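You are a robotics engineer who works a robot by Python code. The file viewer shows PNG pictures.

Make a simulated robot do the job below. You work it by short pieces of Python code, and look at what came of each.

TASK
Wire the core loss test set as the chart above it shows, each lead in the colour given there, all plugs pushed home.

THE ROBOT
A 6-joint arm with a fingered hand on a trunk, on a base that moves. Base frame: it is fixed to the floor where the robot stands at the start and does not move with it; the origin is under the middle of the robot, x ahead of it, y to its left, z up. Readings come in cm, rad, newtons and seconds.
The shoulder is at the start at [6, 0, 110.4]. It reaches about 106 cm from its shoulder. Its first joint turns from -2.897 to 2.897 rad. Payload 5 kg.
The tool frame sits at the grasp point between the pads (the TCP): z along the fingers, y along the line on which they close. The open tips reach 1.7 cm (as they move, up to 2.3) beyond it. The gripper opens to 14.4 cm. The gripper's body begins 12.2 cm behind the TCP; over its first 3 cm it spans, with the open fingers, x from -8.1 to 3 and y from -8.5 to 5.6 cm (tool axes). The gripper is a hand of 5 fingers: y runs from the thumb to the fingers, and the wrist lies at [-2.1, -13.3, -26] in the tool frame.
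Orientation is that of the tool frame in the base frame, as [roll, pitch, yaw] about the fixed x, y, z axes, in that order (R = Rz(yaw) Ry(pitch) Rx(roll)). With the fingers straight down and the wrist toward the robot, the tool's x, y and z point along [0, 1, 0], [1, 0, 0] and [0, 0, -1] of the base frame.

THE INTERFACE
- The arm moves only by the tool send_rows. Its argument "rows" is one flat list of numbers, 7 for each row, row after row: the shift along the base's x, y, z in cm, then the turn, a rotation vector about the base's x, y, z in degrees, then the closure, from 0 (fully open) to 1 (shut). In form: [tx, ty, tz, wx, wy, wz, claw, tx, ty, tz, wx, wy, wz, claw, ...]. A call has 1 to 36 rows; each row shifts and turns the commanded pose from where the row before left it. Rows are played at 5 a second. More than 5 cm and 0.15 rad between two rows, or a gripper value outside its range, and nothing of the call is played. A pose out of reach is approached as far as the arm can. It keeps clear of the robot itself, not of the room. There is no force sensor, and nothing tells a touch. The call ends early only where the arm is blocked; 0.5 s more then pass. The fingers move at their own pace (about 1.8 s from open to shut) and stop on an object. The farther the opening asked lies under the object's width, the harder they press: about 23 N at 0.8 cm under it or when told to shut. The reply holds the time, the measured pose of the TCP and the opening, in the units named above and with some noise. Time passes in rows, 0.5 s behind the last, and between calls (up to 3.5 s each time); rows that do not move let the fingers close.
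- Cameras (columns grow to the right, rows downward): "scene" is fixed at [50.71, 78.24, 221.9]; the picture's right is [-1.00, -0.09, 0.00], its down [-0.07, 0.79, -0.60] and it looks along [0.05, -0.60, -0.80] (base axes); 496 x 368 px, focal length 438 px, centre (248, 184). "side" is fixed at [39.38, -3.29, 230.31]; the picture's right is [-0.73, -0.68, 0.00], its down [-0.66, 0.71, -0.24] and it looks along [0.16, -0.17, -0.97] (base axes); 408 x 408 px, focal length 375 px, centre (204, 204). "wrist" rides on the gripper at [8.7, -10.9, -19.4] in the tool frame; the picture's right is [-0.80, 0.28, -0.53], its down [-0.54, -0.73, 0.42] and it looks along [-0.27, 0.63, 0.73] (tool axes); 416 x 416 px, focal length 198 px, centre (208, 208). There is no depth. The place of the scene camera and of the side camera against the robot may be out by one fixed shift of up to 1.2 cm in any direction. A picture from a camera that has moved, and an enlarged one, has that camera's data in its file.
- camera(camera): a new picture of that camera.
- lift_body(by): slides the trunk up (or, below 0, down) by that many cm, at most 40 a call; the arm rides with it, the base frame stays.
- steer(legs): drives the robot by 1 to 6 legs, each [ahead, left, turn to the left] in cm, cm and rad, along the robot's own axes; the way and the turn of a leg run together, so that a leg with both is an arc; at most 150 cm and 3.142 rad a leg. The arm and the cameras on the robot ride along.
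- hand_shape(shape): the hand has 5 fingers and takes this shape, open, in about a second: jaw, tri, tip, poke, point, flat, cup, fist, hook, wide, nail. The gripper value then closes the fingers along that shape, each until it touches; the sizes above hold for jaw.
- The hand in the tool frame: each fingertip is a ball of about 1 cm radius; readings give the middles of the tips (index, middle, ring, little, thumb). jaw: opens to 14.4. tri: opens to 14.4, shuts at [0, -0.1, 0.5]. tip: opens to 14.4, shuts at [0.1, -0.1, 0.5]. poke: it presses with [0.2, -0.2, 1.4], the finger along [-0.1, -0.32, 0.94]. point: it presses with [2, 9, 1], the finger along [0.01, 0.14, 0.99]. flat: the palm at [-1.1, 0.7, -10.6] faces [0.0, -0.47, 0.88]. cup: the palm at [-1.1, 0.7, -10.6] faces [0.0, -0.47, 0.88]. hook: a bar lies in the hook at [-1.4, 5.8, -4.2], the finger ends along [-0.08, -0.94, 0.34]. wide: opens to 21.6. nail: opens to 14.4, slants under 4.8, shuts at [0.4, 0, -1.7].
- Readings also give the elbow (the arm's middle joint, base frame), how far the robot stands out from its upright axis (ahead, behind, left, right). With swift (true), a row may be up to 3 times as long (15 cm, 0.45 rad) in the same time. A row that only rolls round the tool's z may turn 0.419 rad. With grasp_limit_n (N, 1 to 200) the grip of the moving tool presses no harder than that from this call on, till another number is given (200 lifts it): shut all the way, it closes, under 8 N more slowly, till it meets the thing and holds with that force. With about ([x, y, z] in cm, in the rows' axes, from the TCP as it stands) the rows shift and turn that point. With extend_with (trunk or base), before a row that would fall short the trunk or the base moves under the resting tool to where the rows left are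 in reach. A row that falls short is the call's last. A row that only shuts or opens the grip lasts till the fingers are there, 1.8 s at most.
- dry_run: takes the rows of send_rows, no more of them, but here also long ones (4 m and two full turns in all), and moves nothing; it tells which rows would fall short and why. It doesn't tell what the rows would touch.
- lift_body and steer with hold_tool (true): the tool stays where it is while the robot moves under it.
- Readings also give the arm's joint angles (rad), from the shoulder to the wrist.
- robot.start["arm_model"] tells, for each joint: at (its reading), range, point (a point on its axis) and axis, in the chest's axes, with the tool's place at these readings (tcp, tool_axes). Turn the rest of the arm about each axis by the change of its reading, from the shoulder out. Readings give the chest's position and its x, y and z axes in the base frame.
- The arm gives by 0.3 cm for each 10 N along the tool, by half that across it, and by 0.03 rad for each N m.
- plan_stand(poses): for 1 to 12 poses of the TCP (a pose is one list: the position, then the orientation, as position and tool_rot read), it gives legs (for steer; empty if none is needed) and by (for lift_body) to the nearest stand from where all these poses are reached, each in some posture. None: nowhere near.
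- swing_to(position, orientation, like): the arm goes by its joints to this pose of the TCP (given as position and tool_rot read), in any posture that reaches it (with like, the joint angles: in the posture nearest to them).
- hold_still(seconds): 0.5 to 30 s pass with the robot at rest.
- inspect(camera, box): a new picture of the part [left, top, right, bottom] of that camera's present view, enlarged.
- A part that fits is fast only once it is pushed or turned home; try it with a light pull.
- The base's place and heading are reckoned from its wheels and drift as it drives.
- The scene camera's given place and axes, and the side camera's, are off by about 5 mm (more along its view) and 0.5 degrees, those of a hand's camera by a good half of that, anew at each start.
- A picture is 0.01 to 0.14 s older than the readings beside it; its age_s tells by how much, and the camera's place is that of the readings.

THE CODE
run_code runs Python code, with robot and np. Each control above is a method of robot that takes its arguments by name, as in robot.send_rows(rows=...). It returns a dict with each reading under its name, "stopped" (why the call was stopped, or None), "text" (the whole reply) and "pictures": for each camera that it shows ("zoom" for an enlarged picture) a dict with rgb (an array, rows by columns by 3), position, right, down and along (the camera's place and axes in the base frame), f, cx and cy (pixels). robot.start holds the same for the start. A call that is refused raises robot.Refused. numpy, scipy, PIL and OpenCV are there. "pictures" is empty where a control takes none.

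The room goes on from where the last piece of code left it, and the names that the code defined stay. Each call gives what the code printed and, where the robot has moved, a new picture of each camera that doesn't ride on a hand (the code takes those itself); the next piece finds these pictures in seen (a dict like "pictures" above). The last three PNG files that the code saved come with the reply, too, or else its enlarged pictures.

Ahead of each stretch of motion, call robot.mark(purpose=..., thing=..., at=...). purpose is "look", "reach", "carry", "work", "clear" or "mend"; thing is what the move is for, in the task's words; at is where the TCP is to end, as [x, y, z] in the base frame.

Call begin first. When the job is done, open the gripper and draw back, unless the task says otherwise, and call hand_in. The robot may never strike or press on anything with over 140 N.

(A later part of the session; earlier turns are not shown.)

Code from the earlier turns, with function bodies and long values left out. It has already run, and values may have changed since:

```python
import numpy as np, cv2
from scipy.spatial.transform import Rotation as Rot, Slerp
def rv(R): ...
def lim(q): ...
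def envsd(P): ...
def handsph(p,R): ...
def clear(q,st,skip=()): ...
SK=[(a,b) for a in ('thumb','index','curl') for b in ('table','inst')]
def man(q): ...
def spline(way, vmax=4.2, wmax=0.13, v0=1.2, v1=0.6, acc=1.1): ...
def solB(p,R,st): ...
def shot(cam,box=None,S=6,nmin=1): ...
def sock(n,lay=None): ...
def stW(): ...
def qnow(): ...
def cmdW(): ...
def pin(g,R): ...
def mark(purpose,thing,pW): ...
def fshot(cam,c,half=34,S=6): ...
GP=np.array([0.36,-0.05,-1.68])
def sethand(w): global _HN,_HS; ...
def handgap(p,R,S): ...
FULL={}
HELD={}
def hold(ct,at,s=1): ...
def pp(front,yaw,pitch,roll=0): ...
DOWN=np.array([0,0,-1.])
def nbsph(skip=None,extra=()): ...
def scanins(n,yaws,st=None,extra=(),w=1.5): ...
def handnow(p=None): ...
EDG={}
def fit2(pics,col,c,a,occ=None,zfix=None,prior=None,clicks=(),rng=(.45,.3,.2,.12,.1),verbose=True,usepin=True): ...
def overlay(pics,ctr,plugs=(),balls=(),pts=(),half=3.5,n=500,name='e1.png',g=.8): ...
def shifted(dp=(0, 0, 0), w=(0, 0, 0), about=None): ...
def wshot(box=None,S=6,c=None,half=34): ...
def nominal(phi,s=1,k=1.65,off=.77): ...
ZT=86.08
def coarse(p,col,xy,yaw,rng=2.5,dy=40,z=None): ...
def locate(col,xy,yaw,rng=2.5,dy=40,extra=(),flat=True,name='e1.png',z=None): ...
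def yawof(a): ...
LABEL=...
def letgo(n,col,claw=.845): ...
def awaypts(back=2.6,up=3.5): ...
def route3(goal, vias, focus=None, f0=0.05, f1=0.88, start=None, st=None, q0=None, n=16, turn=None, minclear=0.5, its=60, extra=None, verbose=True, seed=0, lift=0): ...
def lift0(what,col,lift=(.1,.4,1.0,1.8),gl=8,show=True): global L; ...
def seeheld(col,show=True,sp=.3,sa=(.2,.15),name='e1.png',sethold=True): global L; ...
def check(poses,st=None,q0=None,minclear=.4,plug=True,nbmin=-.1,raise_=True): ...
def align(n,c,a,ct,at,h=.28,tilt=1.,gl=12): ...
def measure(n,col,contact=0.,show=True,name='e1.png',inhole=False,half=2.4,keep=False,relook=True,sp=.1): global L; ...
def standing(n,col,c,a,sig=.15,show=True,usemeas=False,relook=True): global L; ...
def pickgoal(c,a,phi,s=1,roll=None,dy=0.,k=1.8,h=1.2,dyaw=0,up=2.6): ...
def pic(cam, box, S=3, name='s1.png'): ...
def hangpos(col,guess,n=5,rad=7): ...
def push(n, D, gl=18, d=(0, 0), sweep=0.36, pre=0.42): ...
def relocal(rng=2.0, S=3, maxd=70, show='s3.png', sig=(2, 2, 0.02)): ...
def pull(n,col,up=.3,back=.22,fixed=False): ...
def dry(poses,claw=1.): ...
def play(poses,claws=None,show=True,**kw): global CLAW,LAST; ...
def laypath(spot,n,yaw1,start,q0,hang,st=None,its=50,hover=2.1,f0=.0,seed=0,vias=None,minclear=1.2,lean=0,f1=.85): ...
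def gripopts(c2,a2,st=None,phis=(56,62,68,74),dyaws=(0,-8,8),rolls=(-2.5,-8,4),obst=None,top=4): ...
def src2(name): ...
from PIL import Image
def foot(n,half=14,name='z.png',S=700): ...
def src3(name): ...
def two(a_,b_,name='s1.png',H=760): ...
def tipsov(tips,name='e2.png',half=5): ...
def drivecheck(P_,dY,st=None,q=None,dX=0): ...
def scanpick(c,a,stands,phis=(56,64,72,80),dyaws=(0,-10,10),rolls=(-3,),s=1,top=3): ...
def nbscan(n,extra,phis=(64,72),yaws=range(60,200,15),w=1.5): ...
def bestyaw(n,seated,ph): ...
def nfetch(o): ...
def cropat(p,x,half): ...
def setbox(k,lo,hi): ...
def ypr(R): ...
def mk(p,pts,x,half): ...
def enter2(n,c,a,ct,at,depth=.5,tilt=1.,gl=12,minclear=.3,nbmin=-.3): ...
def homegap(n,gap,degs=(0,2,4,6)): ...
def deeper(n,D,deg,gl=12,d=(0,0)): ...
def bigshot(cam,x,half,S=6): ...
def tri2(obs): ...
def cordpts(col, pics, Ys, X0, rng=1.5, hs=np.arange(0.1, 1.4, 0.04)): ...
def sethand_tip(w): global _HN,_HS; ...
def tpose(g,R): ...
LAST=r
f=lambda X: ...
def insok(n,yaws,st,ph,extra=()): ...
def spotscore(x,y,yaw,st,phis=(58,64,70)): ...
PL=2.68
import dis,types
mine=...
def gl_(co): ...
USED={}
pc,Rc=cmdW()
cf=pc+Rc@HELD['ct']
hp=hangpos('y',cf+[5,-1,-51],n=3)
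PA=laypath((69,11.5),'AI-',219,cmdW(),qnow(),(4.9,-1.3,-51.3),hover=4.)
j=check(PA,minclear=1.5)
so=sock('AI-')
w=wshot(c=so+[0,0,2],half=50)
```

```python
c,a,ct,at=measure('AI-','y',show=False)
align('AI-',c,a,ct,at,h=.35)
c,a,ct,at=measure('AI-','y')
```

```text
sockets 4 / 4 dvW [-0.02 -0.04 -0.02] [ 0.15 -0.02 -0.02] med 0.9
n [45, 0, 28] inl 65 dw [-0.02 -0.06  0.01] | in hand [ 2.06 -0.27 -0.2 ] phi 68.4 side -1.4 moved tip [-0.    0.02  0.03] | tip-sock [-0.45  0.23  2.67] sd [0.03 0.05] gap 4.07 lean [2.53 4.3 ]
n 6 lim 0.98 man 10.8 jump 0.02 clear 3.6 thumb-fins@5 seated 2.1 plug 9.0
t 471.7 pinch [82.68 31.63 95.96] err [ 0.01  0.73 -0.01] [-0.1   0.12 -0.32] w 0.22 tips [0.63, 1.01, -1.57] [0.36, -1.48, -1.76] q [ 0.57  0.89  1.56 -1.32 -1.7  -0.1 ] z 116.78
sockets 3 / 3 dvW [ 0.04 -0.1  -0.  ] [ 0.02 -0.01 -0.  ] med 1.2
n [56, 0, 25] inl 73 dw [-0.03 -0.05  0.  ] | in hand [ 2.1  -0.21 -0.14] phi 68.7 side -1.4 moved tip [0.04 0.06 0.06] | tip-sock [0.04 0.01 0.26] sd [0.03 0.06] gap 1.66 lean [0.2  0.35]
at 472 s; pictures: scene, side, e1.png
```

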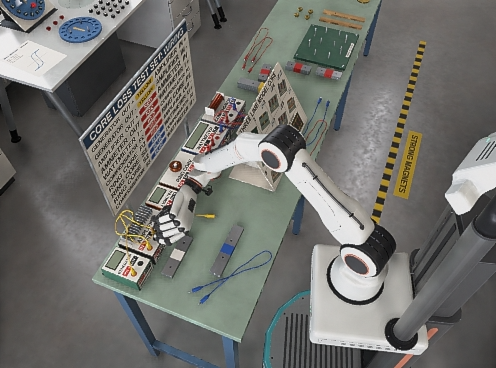

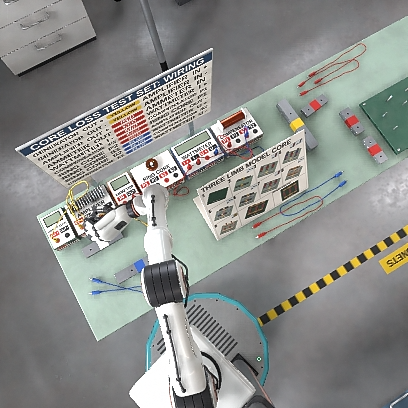

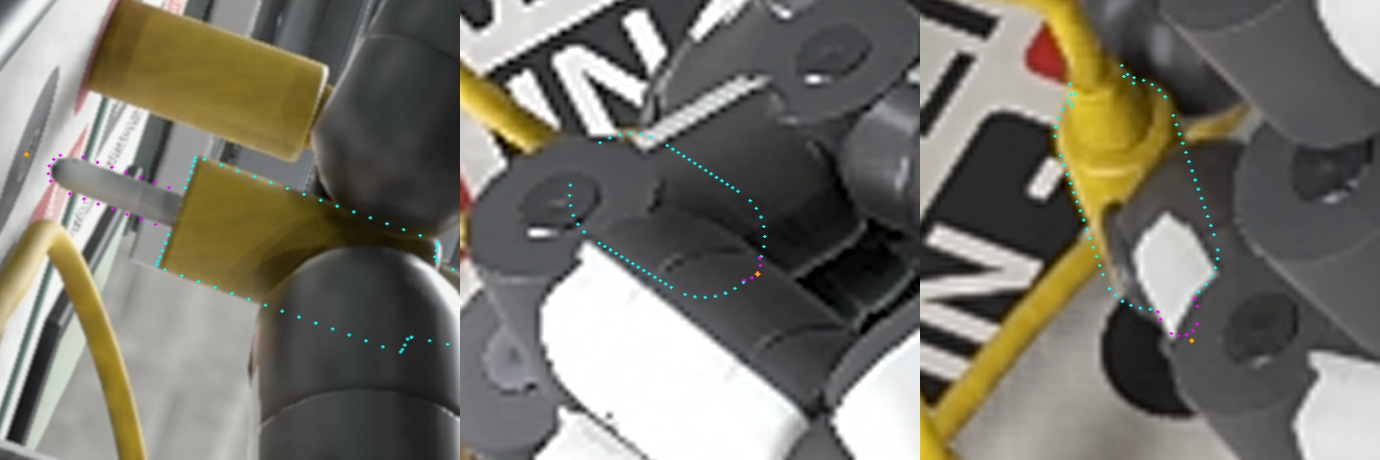

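```python
enter2('AI-',c,a,ct,at)
c,a,ct,at=measure('AI-','y',inhole=True);hold(ct,at,1);homegap('AI-',c[2]-so[2],(0,3))
```

```text
n 4 lim 1.01 man 10.8 jump 0.01 clear 3.4 thumb-fins@3 seated 1.9 plug 9.0
t 472.8 pinch [82.66 31.49 95.24] err [0.05 0.62 0.05] [ 0.18  0.15 -0.34] w 0.26 tips [0.63, 1.01, -1.57] [0.36, -1.48, -1.76] q [ 0.57  0.91  1.55 -1.3  -1.71 -0.11] z 116.78
sockets 3 / 3 dvW [ 0.08 -0.13  0.05] [ 0.17 -0.09 -0.05] med 1.5
n [34, 0, 17] inl 44 dw [-0.08 -0.17  0.01] | in hand [ 2.08 -0.12 -0.03] phi 69.0 side -0.3 moved tip [-0.02  0.11  0.1 ] | tip-sock [ 0.01  0.   -0.38] sd [0.02 0.03] gap 1.02 lean [ 0.86 -0.84]
0 phi 69 nb 1.8 index env 3.3 thumb-fins lim 1.02
3 phi 66 nb 1.8 index env 3.3 thumb-fins lim 1.03
at 473 s; pictures: scene, side, e1.png
```

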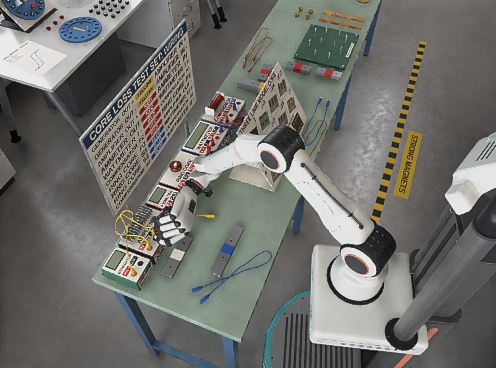

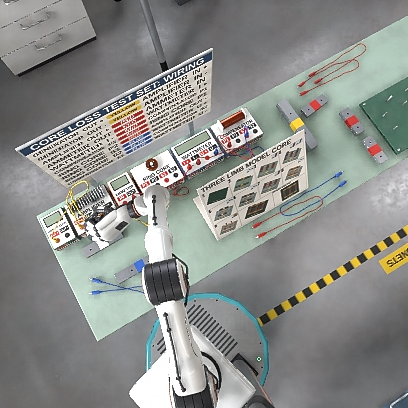

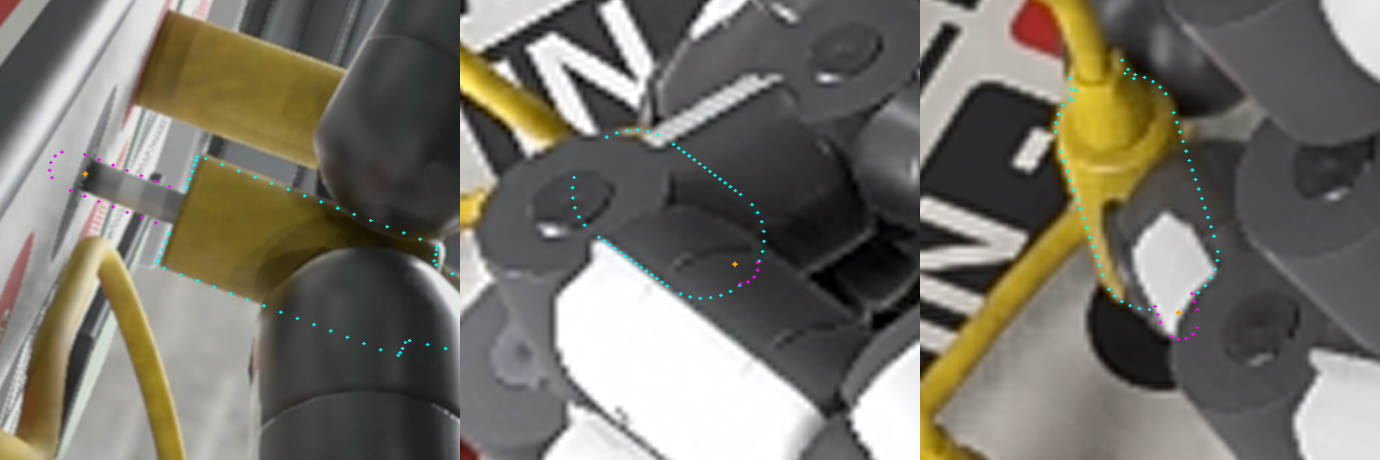

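```python
push('AI-',1.1,gl=17,sweep=.26)
c,a,ct,at=standing('AI-','y',so+[0,0,.1],DOWN,usemeas=True)
foot('AI-')
```

```text
t 474.6 pinch [82.68 31.4  93.98] err [-0.1   0.74  0.3 ] [ 0.22  0.31 -0.19] w 0.22 tips [0.6, 1.11, -1.42] [0.16, -1.43, -1.78] q [ 0.57  0.94  1.53 -1.31 -1.71 -0.12] z 116.78
no sockets seen
n [23, 0, 27] gap 0.08 lean [ 0.38 -1.58] dw [ 0.25 -0.23  0.13]
in hand: front [ 2.02 -0.36 -0.71] phi 68.0 side 0.1 grip at -1.90 offset [-0.1  -0.32  0.25]
at 475 s; pictures: scene, side, e1.png, z.png
```

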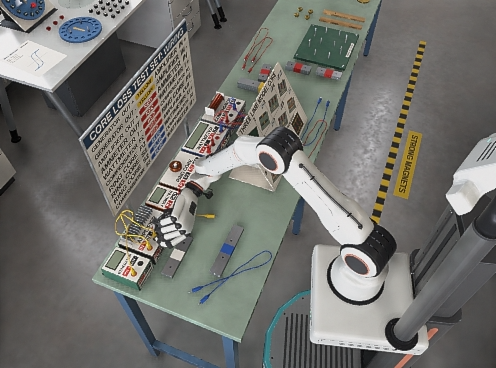

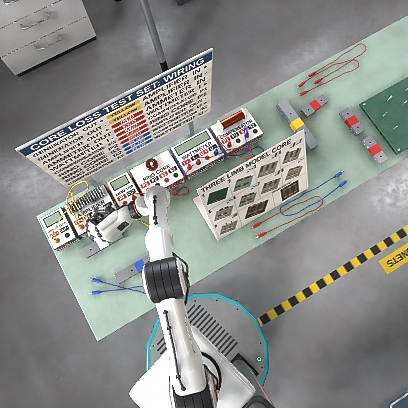

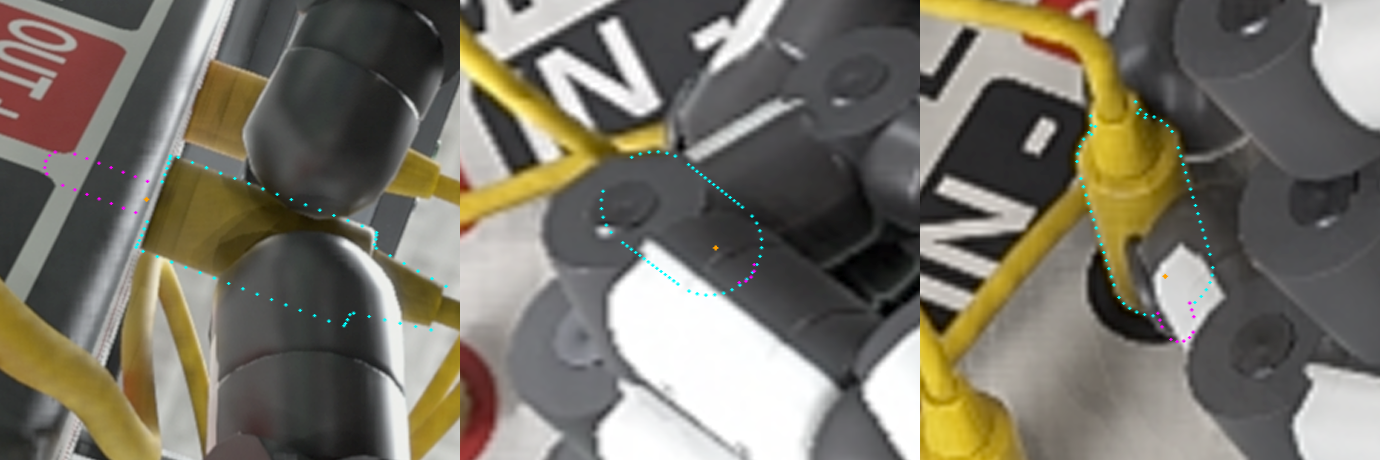

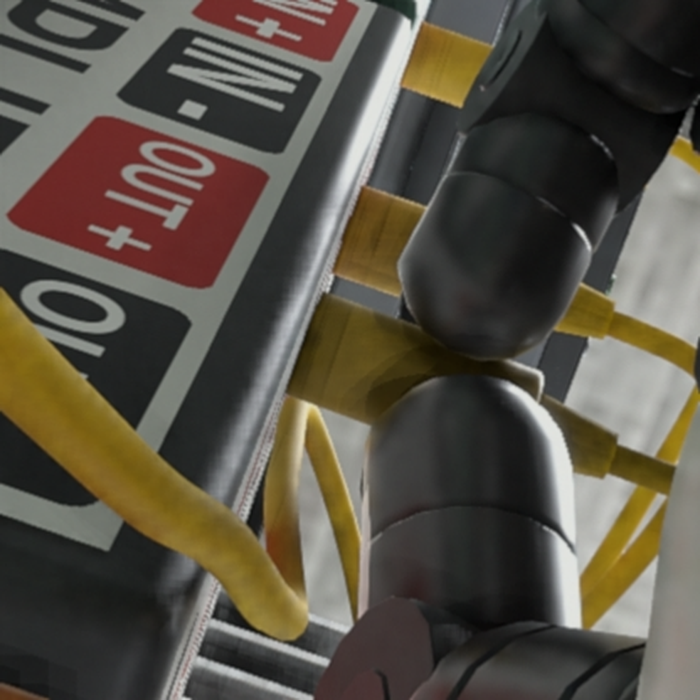

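```python
_=pull('AI-','y',fixed=True,back=.2)
foot('AI-')
c2,a2=locate('y',(68,11),200,rng=4,dy=50,name='e2.png')
```

```text
t 475.7 pinch [82.74 31.39 94.31] err [ 0.08  0.56 -0.05] [ 0.07  0.13 -0.32] w 0.2 tips [0.49, 1.06, -1.5] [0.62, -1.6, -1.67] q [ 0.57  0.93  1.55 -1.31 -1.7  -0.13] z 116.88
AI- n [0, 23] gap 0.06 lean [ 1.69 -1.41]
plug c [70.49 12.47 86.68] yaw -162.7 pitch -0.2 n [0, 68] inl 68 tip sd [0.02 0.03 0.03] ang sd [0.59 0.56]
at 476 s; pictures: scene, side, e1.png, z.png, e2.png
```

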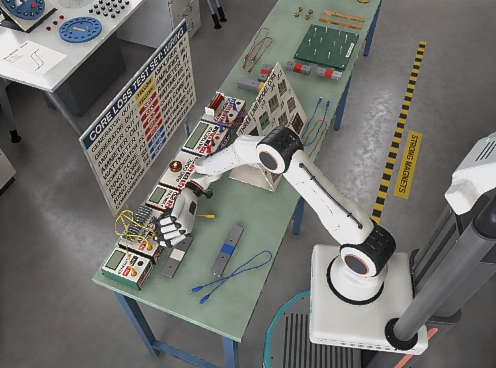

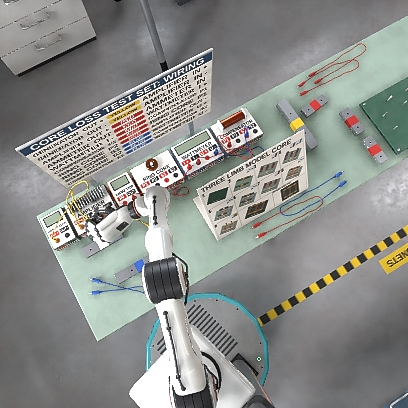

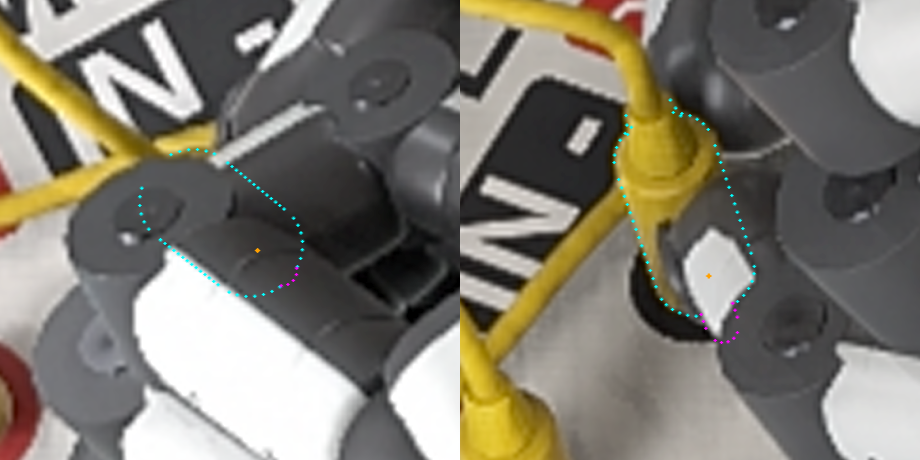

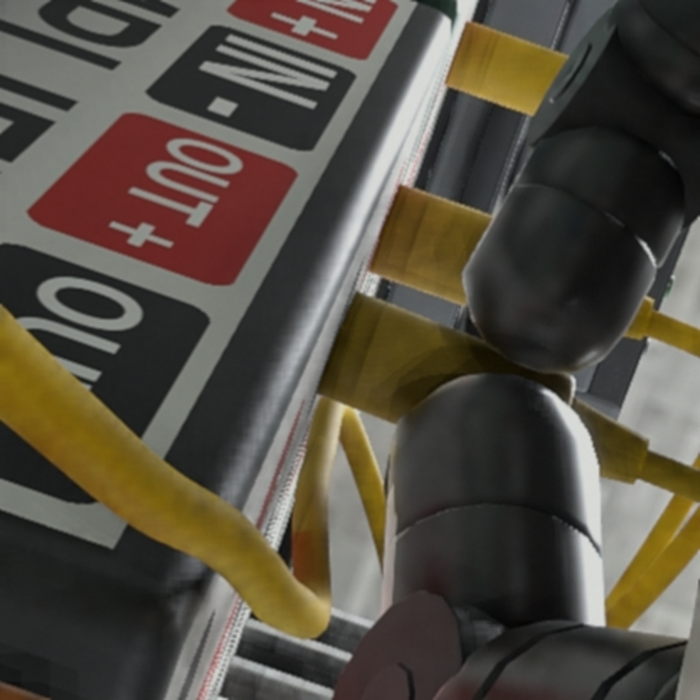

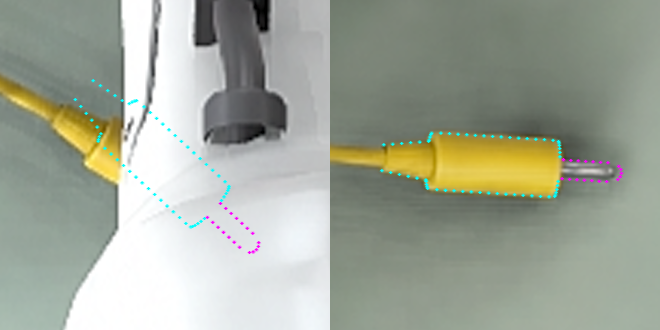

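```python
FULL['AI-']='y';sethand(2.2)
def pickscan(c,a,st=None,phis=(58,64,70,76,82),dyaws=(-15,-8,0,8,15),rolls=(-2.5,),top=8):
    st=st or stW();o=[]
    for ph in phis:
        for dy_ in dyaws:
            for ro in rolls:
                _,g,R=pickgoal(c,a,ph,1,ro,0.,1.85,1.2,dy_);P_=pin(g,R);q=solB(*P_,st)
                if q is None:continue
                cl=clear(q,st,SK);Hs=handsph(*P_);D=envsd(Hs[:,:3])-Hs[:,3:4];ci=D[:,1].min();nb=min(handgap(*P_,nbsph()).values())
                o.append((round(float(min(cl[0],ci,nb,lim(q)*10,man(q)/2,1.5)-abs(dy_)*.02-abs(ph-62)*.02),2),ph,dy_,ro,'%.1f %s-%s'%cl,'inst %.1f nb %.1f lim %.2f man %.0f'%(ci,nb,lim(q),man(q))))
    o.sort(key=lambda x:-x[0])
    for x in o[:top]:print(x)
pickscan(c2,a2)
```

```text
(0.88, 82, 8, -2.5, '2.3 palm-inst', 'inst 1.4 nb 2.0 lim 0.73 man 7')
(0.83, 82, 0, -2.5, '2.2 palm-inst', 'inst 1.2 nb 1.7 lim 0.75 man 7')
(0.8, 82, 15, -2.5, '2.5 palm-inst', 'inst 1.7 nb 2.3 lim 0.71 man 7')
(0.58, 82, -8, -2.5, '2.1 palm-inst', 'inst 1.1 nb 1.4 lim 0.77 man 8')
(0.39, 76, 15, -2.5, '1.4 palm-inst', 'inst 1.0 nb 1.2 lim 0.74 man 6')
(0.32, 82, -15, -2.5, '2.1 palm-inst', 'inst 1.0 nb 1.1 lim 0.78 man 9')
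(0.28, 76, 8, -2.5, '1.2 palm-inst', 'inst 0.7 nb 0.9 lim 0.76 man 6')
(0.14, 76, 0, -2.5, '1.1 palm-inst', 'inst 0.6 nb 0.4 lim 0.78 man 7')
at 476 s; pictures: none, as the robot has not moved
```

```python
for x,y,yw in ((66,11,197),(65,9,200),(64,8,205),(66,8,210),(65,6,215),(67,7,220)):
    print(x,y,yw);pickscan(np.array([x,y,ZT+.6]),np.array([np.cos(np.radians(yw)),np.sin(np.radians(yw)),0]),phis=(58,62),dyaws=(0,),top=2)
```

```text
66 11 197
(1.17, 62, 0, -2.5, '1.2 palm-inst', 'inst 1.2 nb 1.8 lim 0.66 man 6')
(0.35, 58, 0, -2.5, '0.4 palm-inst', 'inst 0.4 nb 0.9 lim 0.53 man 5')
65 9 200
(1.5, 62, 0, -2.5, '2.1 index-bl', 'inst 2.2 nb 3.2 lim 0.65 man 6')
(1.21, 58, 0, -2.5, '1.3 palm-inst', 'inst 1.3 nb 2.4 lim 0.53 man 5')
64 8 205
(0.73, 62, 0, -2.5, '0.7 index-bl', 'inst 3.1 nb 4.1 lim 0.66 man 6')
(0.67, 58, 0, -2.5, '0.7 index-bl', 'inst 2.2 nb 3.4 lim 0.54 man 5')
66 8 210
(1.5, 62, 0, -2.5, '1.9 palm-inst', 'inst 1.9 nb 2.1 lim 0.54 man 5')
(0.94, 58, 0, -2.5, '1.0 palm-inst', 'inst 1.0 nb 1.2 lim 0.41 man 4')
65 6 215
(1.5, 62, 0, -2.5, '1.7 index-bl', 'inst 2.9 nb 3.5 lim 0.56 man 5')
(1.42, 58, 0, -2.5, '1.7 index-bl', 'inst 2.0 nb 2.7 lim 0.45 man 5')
67 7 220
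(1.19, 62, 0, -2.5, '1.8 palm-inst', 'inst 1.8 nb 1.2 lim 0.47 man 4')
(0.17, 58, 0, -2.5, '1.0 palm-inst', 'inst 1.0 nb 0.2 lim 0.34 man 4')
at 476 s; pictures: none, as the robot has not moved
```

```python
goal,g,R=pickgoal(c2,a2,80,1,-2.5,0.,1.85,1.17,4,up=3.);sethand(2.2)
v=awaypts(1.5,4.5)
way=route3(goal,v+[np.array([78,25,103.]),np.array([72,15,97.])],f0=.2,minclear=2.)
PO=spline([cmdW()]+way,vmax=3.6);i=check(PO,plug=False,minclear=1.)
print([round(float(clear(q,stW(),SK)[0]),1) for q in i['qs']])
letgo('AI-','y');mark('clear','plug in '+LABEL['AI-'],PO[3][0]);play(PO[:4],.845)
two(shot('scene',[100,160,240,290],4)['rgb'],shot('wrist',None,2)['rgb'],H=640)
```

```text
turn -18 [0. 0. 0. 0. 0. 0. 0. 0. 0.] cost 23.7 n 17 lim 0.77 man 7.0 jump 0.15 clear (np.float64(3.8), 'thumb', 'fins', 0) q [ 0.6   1.04  1.08 -2.09 -1.97  1.46]
n 17 lim 0.77 man 7.0 jump 0.15 clear 3.8 thumb-fins@0 seated 1.3 plug 9.0
[3.8, 5.3, 6.6, 6.6, 7.6, 6.9, 6.4, 6.1, 5.9, 5.7, 5.5, 5.2, 5.1, 4.9, 4.3, 4.0, 3.9]
t 478.8 pinch [ 79.1   27.22 102.66] err [0.1  0.74 0.1 ] [-0.05  0.26 -0.17] w 2.29 tips [0.36, 2.22, -1.56] [0.3, -2.37, -1.77] q [ 0.63  0.66  1.66 -1.47 -1.69  0.14] z 116.88
at 479 s; pictures: scene, side, s1.png
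```

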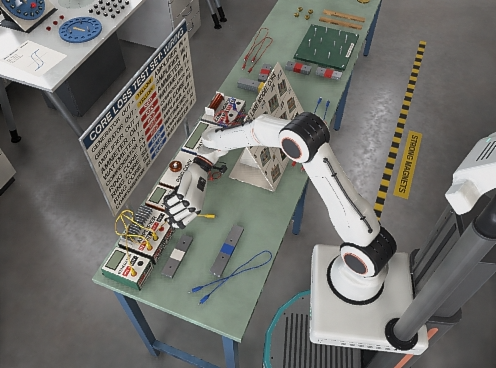

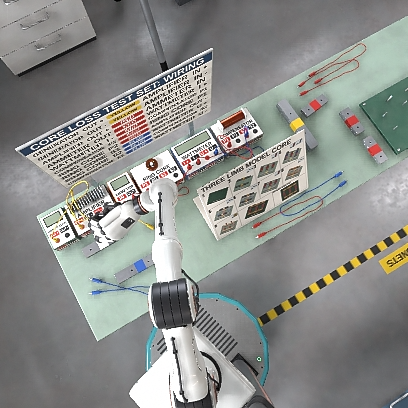

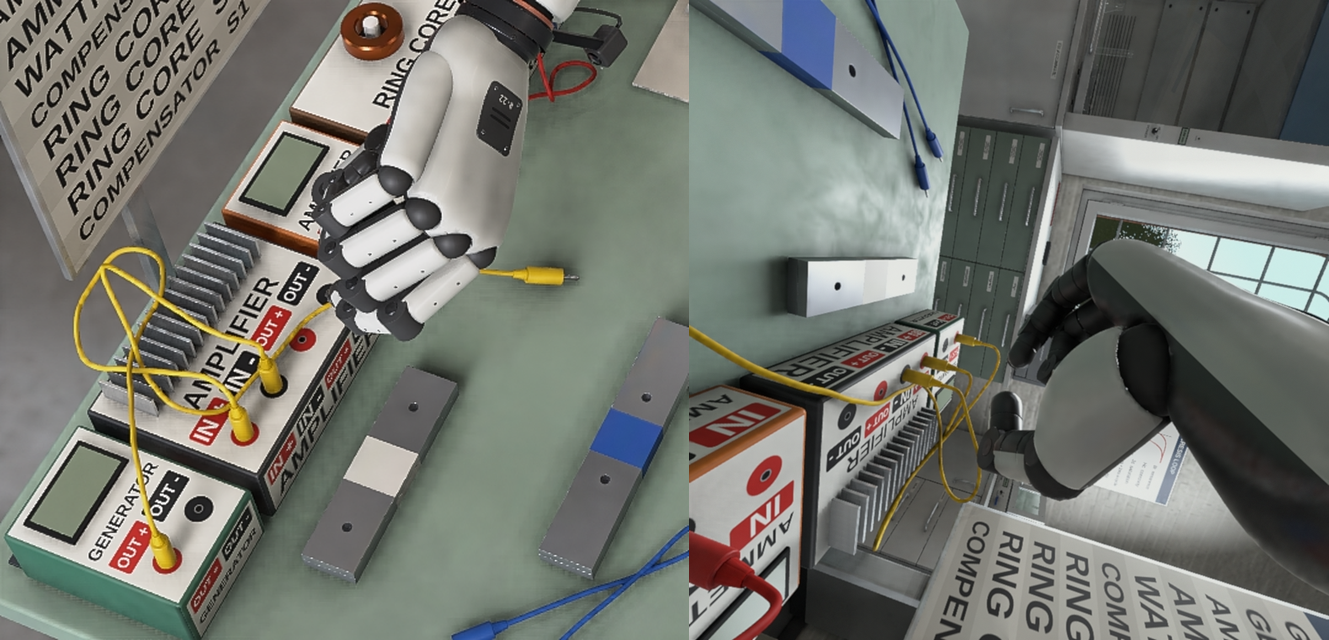

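```python
mark('reach','yellow lead, second plug',PO[-1][0]);play(PO[4:],.845)
def overplug2(c,a,col,name='e2.png',rng=1.5):
    # the plug's place in the terms of the commanded pose, from the wrist camera alone
    w2=wshot(c=c-1.3*a);cw,aw,sc=coarse(w2,col,c[:2],yawof(a),rng,12,None)
    oc=handnow(w2);oc[:,3]-=.1
    cw,aw=fit2([w2],col,cw,aw,zfix=ZT+.6,wfree=(.001,.001),occ=oc);print('offset',cw-c,'dyaw %.1f'%((yawof(aw)-yawof(a)+180)%360-180))
    if name:overlay([w2]+[fshot(k,c) for k in ('side','scene')],cw-1.3*aw,[(cw,aw)],half=4,n=400,name=name)
    aw[2]=0;return cw,aw/np.linalg.norm(aw)
cw,aw=overplug2(c2,a2,'y')
```

```text
t 481.8 pinch [72.41 13.52 90.21] err [ 0.15  0.49 -0.04] [-0.12  0.05 -0.55] w 2.29 tips [0.36, 2.22, -1.56] [0.3, -2.37, -1.77] q [ 0.59  1.04  1.07 -2.08 -1.98  1.47] z 116.89
plug c [70.46 13.04 86.69] yaw -139.5 pitch 0.3 n [69] inl 56 tip sd [0.01 0.02 0.03] ang sd [0.33 0.53]
offset [-0.03  0.58  0.01] dyaw 23.1
at 482 s; pictures: scene, side, e2.png
```

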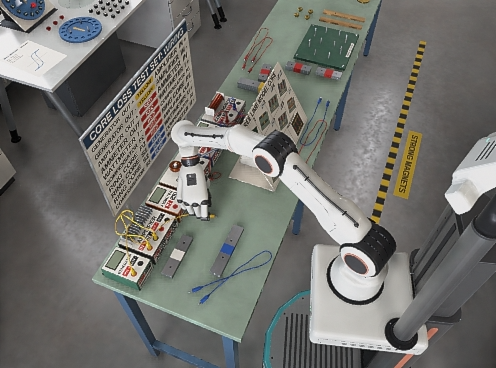

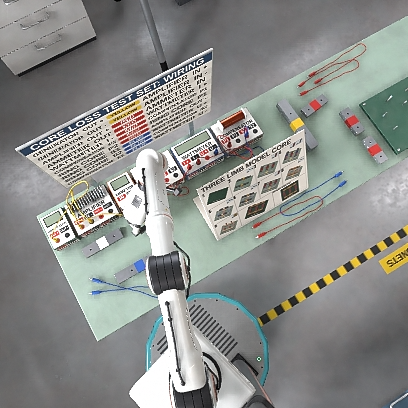

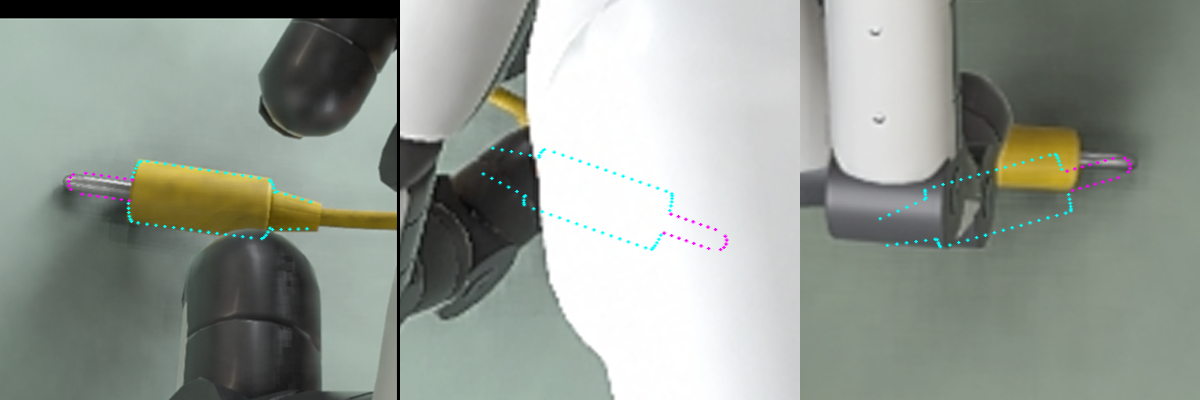

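```python
w2=wshot(c=cw-1.3*aw);PSc=[w2,fshot('scene',cw)];oc=handnow(w2);oc[:,3]-=.1
a0=np.array([np.cos(np.radians(212)),np.sin(np.radians(212)),-.35]);a0/=np.linalg.norm(a0)
c3,a3=fit2(PSc,'y',np.array([70.4,12.9,ZT+.75]),a0,occ=oc,wfree=(.25,.25));print(EDG['dw'],'tip h',c3[2]+1.4*a3[2]-ZT)
c3,a3=fit2(PSc,'y',c3,a3,occ=oc,wfree=(.25,.25),prior=lambda c,a:np.array([(c[2]+1.25*a[2]-ZT-.2)/.05]));print(EDG['dw'],'tip h',c3[2]+1.4*a3[2]-ZT)
overlay(PSc,c3-1.3*a3,[(c3,a3)],half=4,n=500,name='e2.png')
pic('wrist',[100,130,300,330],4,name='s2.png')
```

```text
plug c [70.44 12.68 87.  ] yaw -149.3 pitch 19.8 n [69, 36] inl 99 tip sd [0.07 0.12 0.22] ang sd [0.41 0.77]
[ 0.04 -0.18  0.12] tip h 0.44726657669171743
plug c [70.54 12.52 86.72] yaw -149.4 pitch 20.1 n [63, 37] inl 96 tip sd [0.02 0.04 0.05] ang sd [0.4  0.74]
[ 0.1  -0.24 -0.14] tip h 0.16095758571336205
at 482 s; pictures: e2.png, s2.png
```

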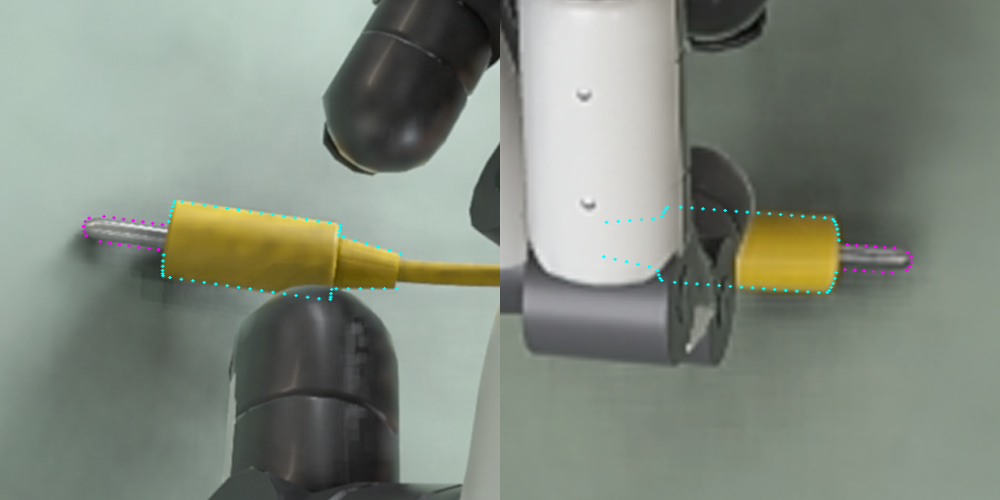

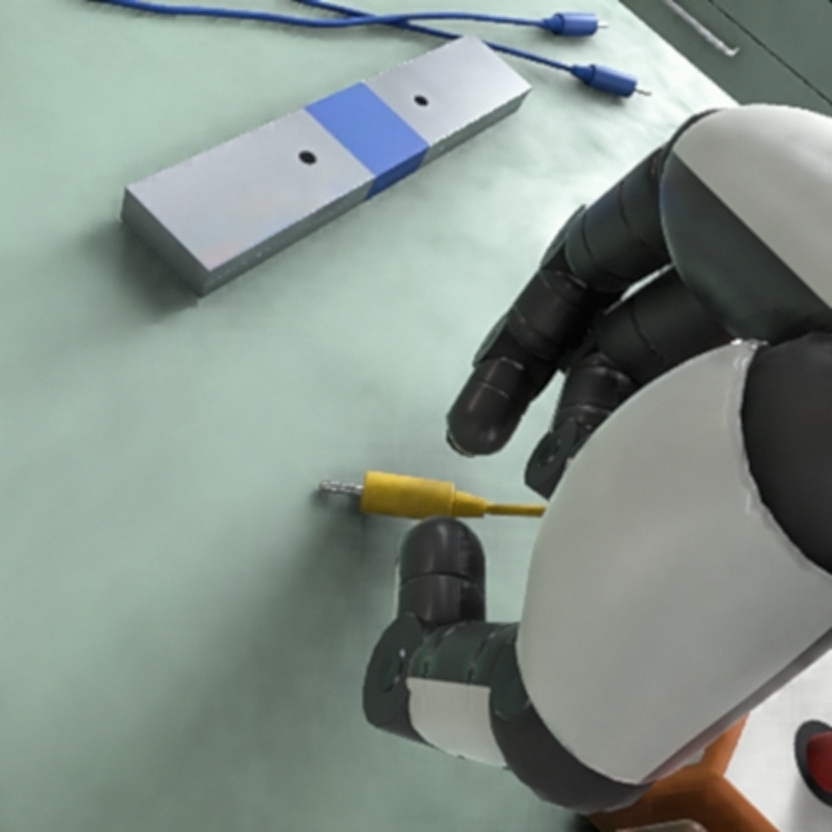

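```python
cc=c3-EDG['dw']*[1,1,.7];nominal(62,1,1.85,.55);HELD['ct']=HELD['ct']+[0,-.08,0]
P_=pp(cc,208,20,-1);sethand(2.2)
PO=spline([cmdW(),(P_[0]+[0,0,1.],P_[1]),P_],vmax=1.2,v0=.7,v1=.35);i=check(PO,plug=False);print(np.round(P_[0]+P_[1]@GP,2),(envsd(handsph(*P_)[:,:3])-handsph(*P_)[:,3:4])[:,1].min())
mark('reach','yellow lead, second plug',P_[0]);play(PO,.845,show=False)
w2=wshot(c=cc-1.3*a3);oc=handnow(w2);oc[:,3]-=.1
c4,a4=fit2([w2],'y',cc,a3,occ=oc,wfree=(.001,.001),prior=lambda c,a:np.array([(c[2]+1.25*a[2]-ZT-.25)/.1,(a[2]-a3[2])/.05]))
pc,Rc=cmdW();print('in hand',Rc.T@(c4-pc),'wanted',HELD['ct'],Rc.T@a4)
overlay([w2],c4-1.3*a4,[(c4,a4)],half=4,n=500,name='e2.png')
```

```text
n 3 lim 0.68 man 7.3 jump 0.04 clear 3.3 palm-inst@2 seated 3.3 plug 9.0
[71.77 13.55 87.97] 2.261674212313115
plug c [70.53 12.88 86.74] yaw -150.4 pitch 21.4 n [70] inl 63 tip sd [0.01 0.05 0.09] ang sd [0.56 0.96]
in hand [ 1.59 -0.07 -0.26] wanted [ 1.74 -0.13 -0.33] [ 0.87 -0.03  0.49]
at 483 s; pictures: scene, side, e2.png
```

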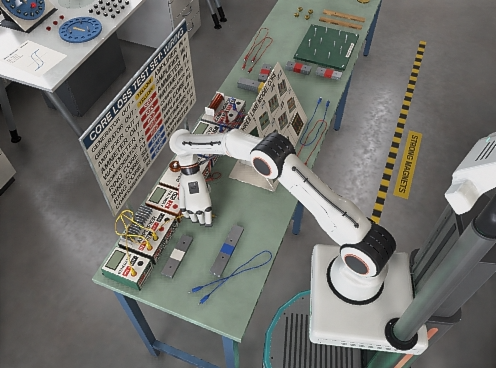

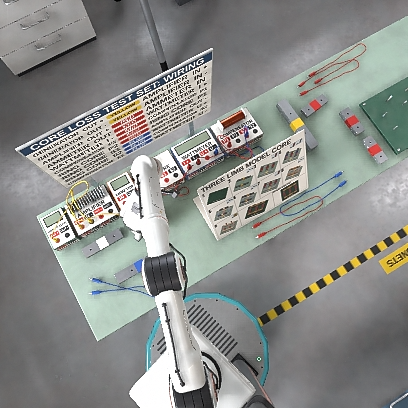

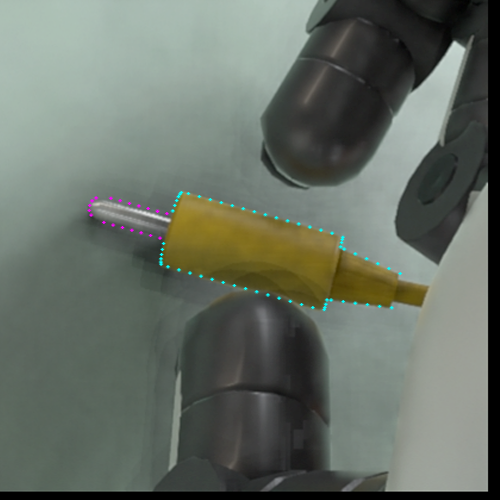

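```python
dv=Rc@(Rc.T@(c4-pc)-HELD['ct'])*[1,1,1]+[0,0,-.08];print(dv)
play([shifted(dv)],.845,show=False);play([cmdW()],1.0,grasp_limit_n=6);print(LAST['fingertips'][0],LAST['fingertips'][4])
r_=lift0('yellow lead, second plug','y')
```

```text
[ 0.09  0.12 -0.16]
t 484.9 pinch [71.83 14.31 87.97] err [-0.03  0.63  0.17] [-0.31 -0.01 -0.35] w 0.25 tips [0.47, 1.07, -1.48] [0.41, -1.59, -1.71] q [ 0.56  1.03  1.13 -2.18 -1.88  1.32] z 116.89
[0.47, 1.07, -1.48] [0.41, -1.59, -1.71]
t 486.1 pinch [72.13 14.15 89.61] err [0.27 0.46 0.01] [-0.39 -0.11 -0.33] w 0.26 tips [0.47, 1.07, -1.48] [0.32, -1.56, -1.68] q [ 0.56  1.01  1.13 -2.16 -1.92  1.34] z 116.89
plug c [70.66 12.53 88.8 ] yaw -148.0 pitch 10.1 n [51, 0, 27] inl 73 tip sd [0.06 0.1  0.18] ang sd [0.6  1.13]
in hand: front [ 1.82 -0.46 -0.65] phi 71.9 side -3.8 grip at -1.73 offset [-0.18 -0.3   0.49]
at 486 s; pictures: scene, side, e1.png
```

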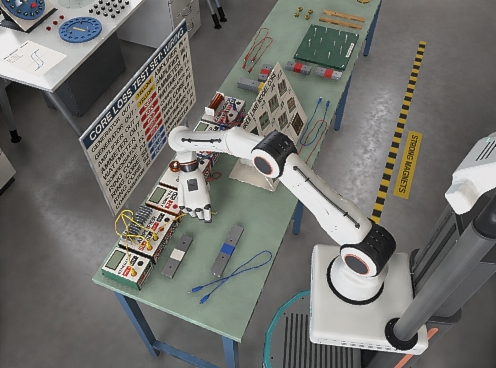

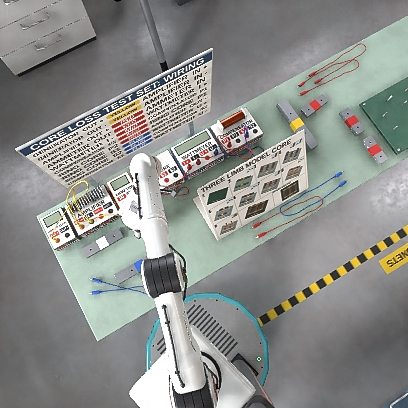

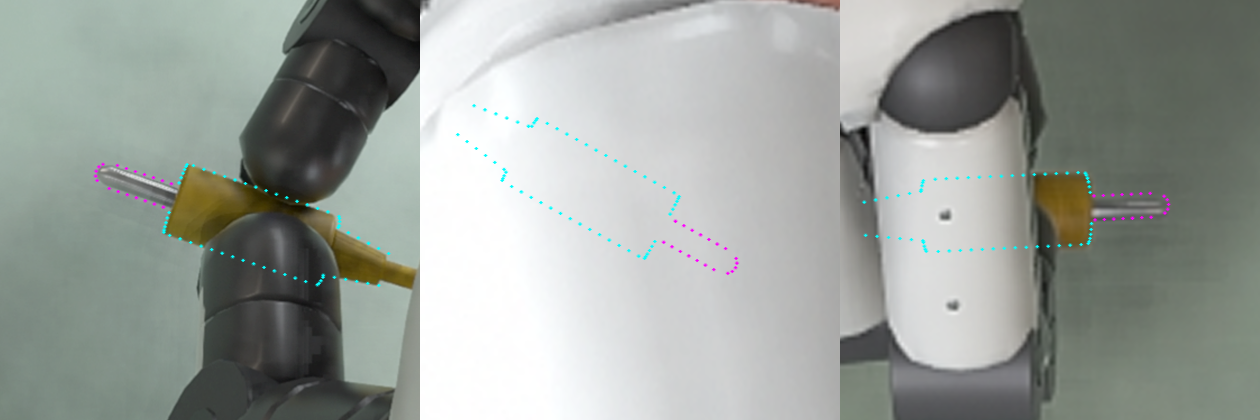

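```python
sethand(.9);scanins('G-',[66,70,74,78]);sethand(.9)
goal=pp(sock('G-')+[0,0,2.6],73,90);cands=[]
for vs,f0,f1,seed in [([[71,15,97],[71,24,114],[72,34,127],[77,40,116],[82.5,41.3,102]],.05,.85,0),([[70,15,98],[70,25,116],[72,35,127],[78,41,114]],.05,.8,1)]:
    way=route3(goal,[np.array(x,float) for x in vs],focus=HELD['ct'],f0=f0,f1=f1,turn=-1,minclear=2.,seed=seed,its=80)
    PO=spline([cmdW()]+way,vmax=4.);i=check(PO,raise_=False);cands.append((PO,i))
PO,i=cands[0]
for k,P_ in list(enumerate(PO))[::2]:print(k,np.round(P_[0]+P_[1]@HELD['ct'],1),ypr(P_[1]),np.round(i['qs'][k],2),'%.1f %s-%s'%clear(i['qs'][k],stW(),SK))
```

```text
66 lim 0.12 man 1 clear 1.9 palm-inst arm 11.2 nb 0.6 curl
70 lim 0.24 man 5 clear 2.0 palm-inst arm 11.1 nb 0.4 curl
74 lim 0.33 man 6 clear 2.1 palm-inst arm 11.0 nb 0.2 curl
78 lim 0.41 man 8 clear 2.1 palm-inst arm 10.9 nb -0.0 curl
turn -135 [-16. -43. -37. -25.   6.  -4.  12.  -3. -11.] cost 65.0 n 38 lim 0.14 man 3.5 jump 0.68 clear (np.float64(4.3), 'index', 'fins', 37) q [-0.35  1.3   0.8   2.56 -2.05 -1.64]
n 38 lim 0.14 man 3.5 jump 0.69 clear 4.3 index-fins@37 seated 1.8 plug 1.2
turn -135 [ -0. -35. -12.  -3.  -1. -10.   7.   9.  -9.] cost 74.3 n 37 lim 0.1 man 2.8 jump 0.98 clear (np.float64(4.3), 'index', 'fins', 36) q [-0.35  1.3   0.8   2.56 -2.05 -1.64]
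n 37 lim 0.10 man 2.8 jump 0.99 clear 4.3 index-fins@36 seated 1.8 plug 1.2
0 [70.8 13.  90.5] (212, 10, 0) [ 0.56  0.99  1.14 -2.14 -1.95  1.37] 5.3 cam-card
2 [71.  14.6 95.8] (204, 9, -3) [ 0.58  0.93  1.13 -2.01 -2.05  1.56] 6.6 cam-card
4 [71.  15.8 98.9] (190, 7, -7) [ 0.63  0.88  1.16 -1.87 -2.04  1.73] 7.5 cam-card
6 [ 71.   17.2 102. ] (175, 4, -12) [ 0.68  0.8   1.27 -1.76 -1.97  1.83] 9.3 fore-card
8 [ 71.   18.7 105.1] (161, 3, -17) [ 0.73  0.69  1.43 -1.66 -1.84  1.84] 7.5 fore-card
10 [ 71.   20.5 108.4] (148, 1, -23) [ 0.78  0.54  1.65 -1.54 -1.69  1.79] 7.5 fore-card
12 [ 71.   22.9 112.2] (136, 2, -30) [ 0.8   0.37  1.89 -1.36 -1.55  1.67] 11.0 fore-card
14 [ 71.1  26.2 117.6] (129, 7, -39) [ 0.77  0.15  2.13 -1.14 -1.44  1.47] 17.9 fore-card
16 [ 71.4  30.3 124.1] (130, 15, -45) [ 0.65 -0.1   2.28 -1.   -1.23  1.28] 20.9 curl-chart
18 [ 71.9  33.7 126.8] (130, 25, -44) [ 0.43 -0.31  2.38 -0.86 -0.8   0.91] 21.1 index-chart
20 [ 72.8  36.  125.7] (126, 34, -39) [ 0.14 -0.36  2.43 -0.13 -0.43 -0.02] 20.5 index-chart
22 [ 74.1  37.7 122.9] (119, 43, -33) [-0.13 -0.25  2.38  1.03 -0.63 -1.04] 19.5 index-chart
24 [ 75.5  39.  119.6] (112, 52, -27) [-0.31 -0.03  2.24  1.51 -1.01 -1.27] 18.3 index-chart
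26 [ 76.7  39.8 116.7] (103, 61, -20) [-0.39  0.2   2.03  1.85 -1.29 -1.39] 17.0 index-chart
28 [ 78.   40.3 113.9] (93, 70, -14) [-0.42  0.44  1.77  2.11 -1.56 -1.48] 15.5 index-chart
30 [ 79.4  40.7 110.9] (84, 80, -7) [-0.41  0.7   1.45  2.35 -1.81 -1.58] 13.5 index-chart
32 [ 81.6  41.2 105.6] (73, 90, 0) [-0.37  1.04  1.    2.57 -2.08 -1.67] 11.1 index-chart
34 [82.9 41.3 99.4] (73, 90, 0) [-0.36  1.19  0.88  2.57 -2.06 -1.66] 7.4 index-fins
36 [83.3 41.3 95.6] (73, 90, 0) [-0.36  1.28  0.82  2.56 -2.05 -1.65] 4.7 index-fins
at 486 s; pictures: none, as the robot has not moved
```

```python
cands=[]
for vs,f0,f1,seed in [([[72,15,97],[75,22,114],[77,31,126],[76,40,116],[79,42,104]],.05,.85,0),([[72,15,97],[76,20,114],[78,28,126],[76,39,117],[79,42,104]],.0,.7,1),([[72,15,97],[75,24,114],[77,36,125],[75,42,114],[79,42,103]],.05,.9,2)]:
    way=route3(goal,[np.array(x,float) for x in vs],focus=HELD['ct'],f0=f0,f1=f1,turn=-1,minclear=2.,seed=seed,its=80)
    PO=spline([cmdW()]+way,vmax=4.);i=check(PO,raise_=False);Q_=np.array(i['qs']);print('  q2 min %.2f q3 max %.2f |q5| min %.2f'%(Q_[:,1].min(),Q_[:,2].max(),np.abs(Q_[:,4]).min()));cands.append((PO,i))
```

```text
turn -135 [-42. -49. -39. -18.   6.   4.   2.  -5. -18.] cost 58.5 n 38 lim 0.14 man 5.6 jump 0.48 clear (np.float64(4.3), 'index', 'fins', 37) q [-0.35  1.3   0.8   2.56 -2.05 -1.64]
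n 39 lim 0.14 man 5.7 jump 0.48 clear 4.3 index-fins@38 seated 1.8 plug 1.2
  q2 min -0.24 q3 max 2.43 |q5| min 0.66
turn -135 [ 22. -13.  25.   0.   6.  -0. -30.  -3.  -3.] cost 54.1 n 34 lim 0.15 man 5.5 jump 0.52 clear (np.float64(4.3), 'index', 'fins', 33) q [-0.35  1.3   0.8   2.56 -2.05 -1.64]
n 35 lim 0.15 man 5.4 jump 0.51 clear 4.2 cam-card@1 seated 1.8 plug 1.2
  q2 min -0.20 q3 max 2.42 |q5| min 0.62
turn -135 [ 18. -31.  21. -14.   3.   3.   5.  -5.   6.] cost 51.4 n 33 lim 0.16 man 6.1 jump 0.5 clear (np.float64(4.3), 'index', 'fins', 32) q [-0.35  1.3   0.8   2.56 -2.05 -1.64]
n 33 lim 0.16 man 6.1 jump 0.50 clear 4.3 index-fins@32 seated 1.8 plug 1.2
  q2 min -0.21 q3 max 2.40 |q5| min 0.72
at 486 s; pictures: none, as the robot has not moved
```

```python
PO,i=cands[2]
def densify(PO,i,maxj=.3):
    out=[];prev=cmdW();qp=qnow()
    for P_,q_ in zip(PO,i['qs']):
        m=int(np.ceil(np.abs(q_-qp).max()/maxj));w_=rv(P_[1]@prev[1].T)
        for k in range(1,m+1):out.append((prev[0]+(P_[0]-prev[0])*k/m,Rot.from_rotvec(w_*k/m).as_matrix()@prev[1]))
        prev=P_;qp=q_
    return out
PO=densify(PO,i);r=dry(PO);assert r['text'].startswith('every row')
K=next(k for k,P_ in enumerate(PO) if k>20 and (P_[0]+P_[1]@HELD['ct'])[2]<103)
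mark('carry','yellow lead, second plug to '+LABEL['G-'],PO[-1][0]);play(PO[:K+1],1.0,grasp_limit_n=10)
two(shot('scene',[85,170,225,310],4)['rgb'],shot('side',[20,160,150,290],4)['rgb'],H=640);pic('wrist',[0,60,330,390],2,name='s2.png')
```

```text
every row is in reach
fingertips at the last pose, as now bent (base frame): [[94.5, 13.1, 96.4], [96.6, 18.8, 100.0], [96.3, 19.3, 102.6], [96.3, 19.5, 104.4], [92.4, 14.7, 96.5]]
t 493.7 pinch [ 80.57  42.73 103.34] err [0.31 0.38 0.4 ] [ 0.02 -0.04 -0.24] w 0.15 tips [0.47, 0.97, -1.46] [0.39, -1.5, -1.67] q [-0.39  1.06  1.06  2.57 -2.05 -1.6 ] z 116.91
at 494 s; pictures: scene, side, s1.png, s2.png
```

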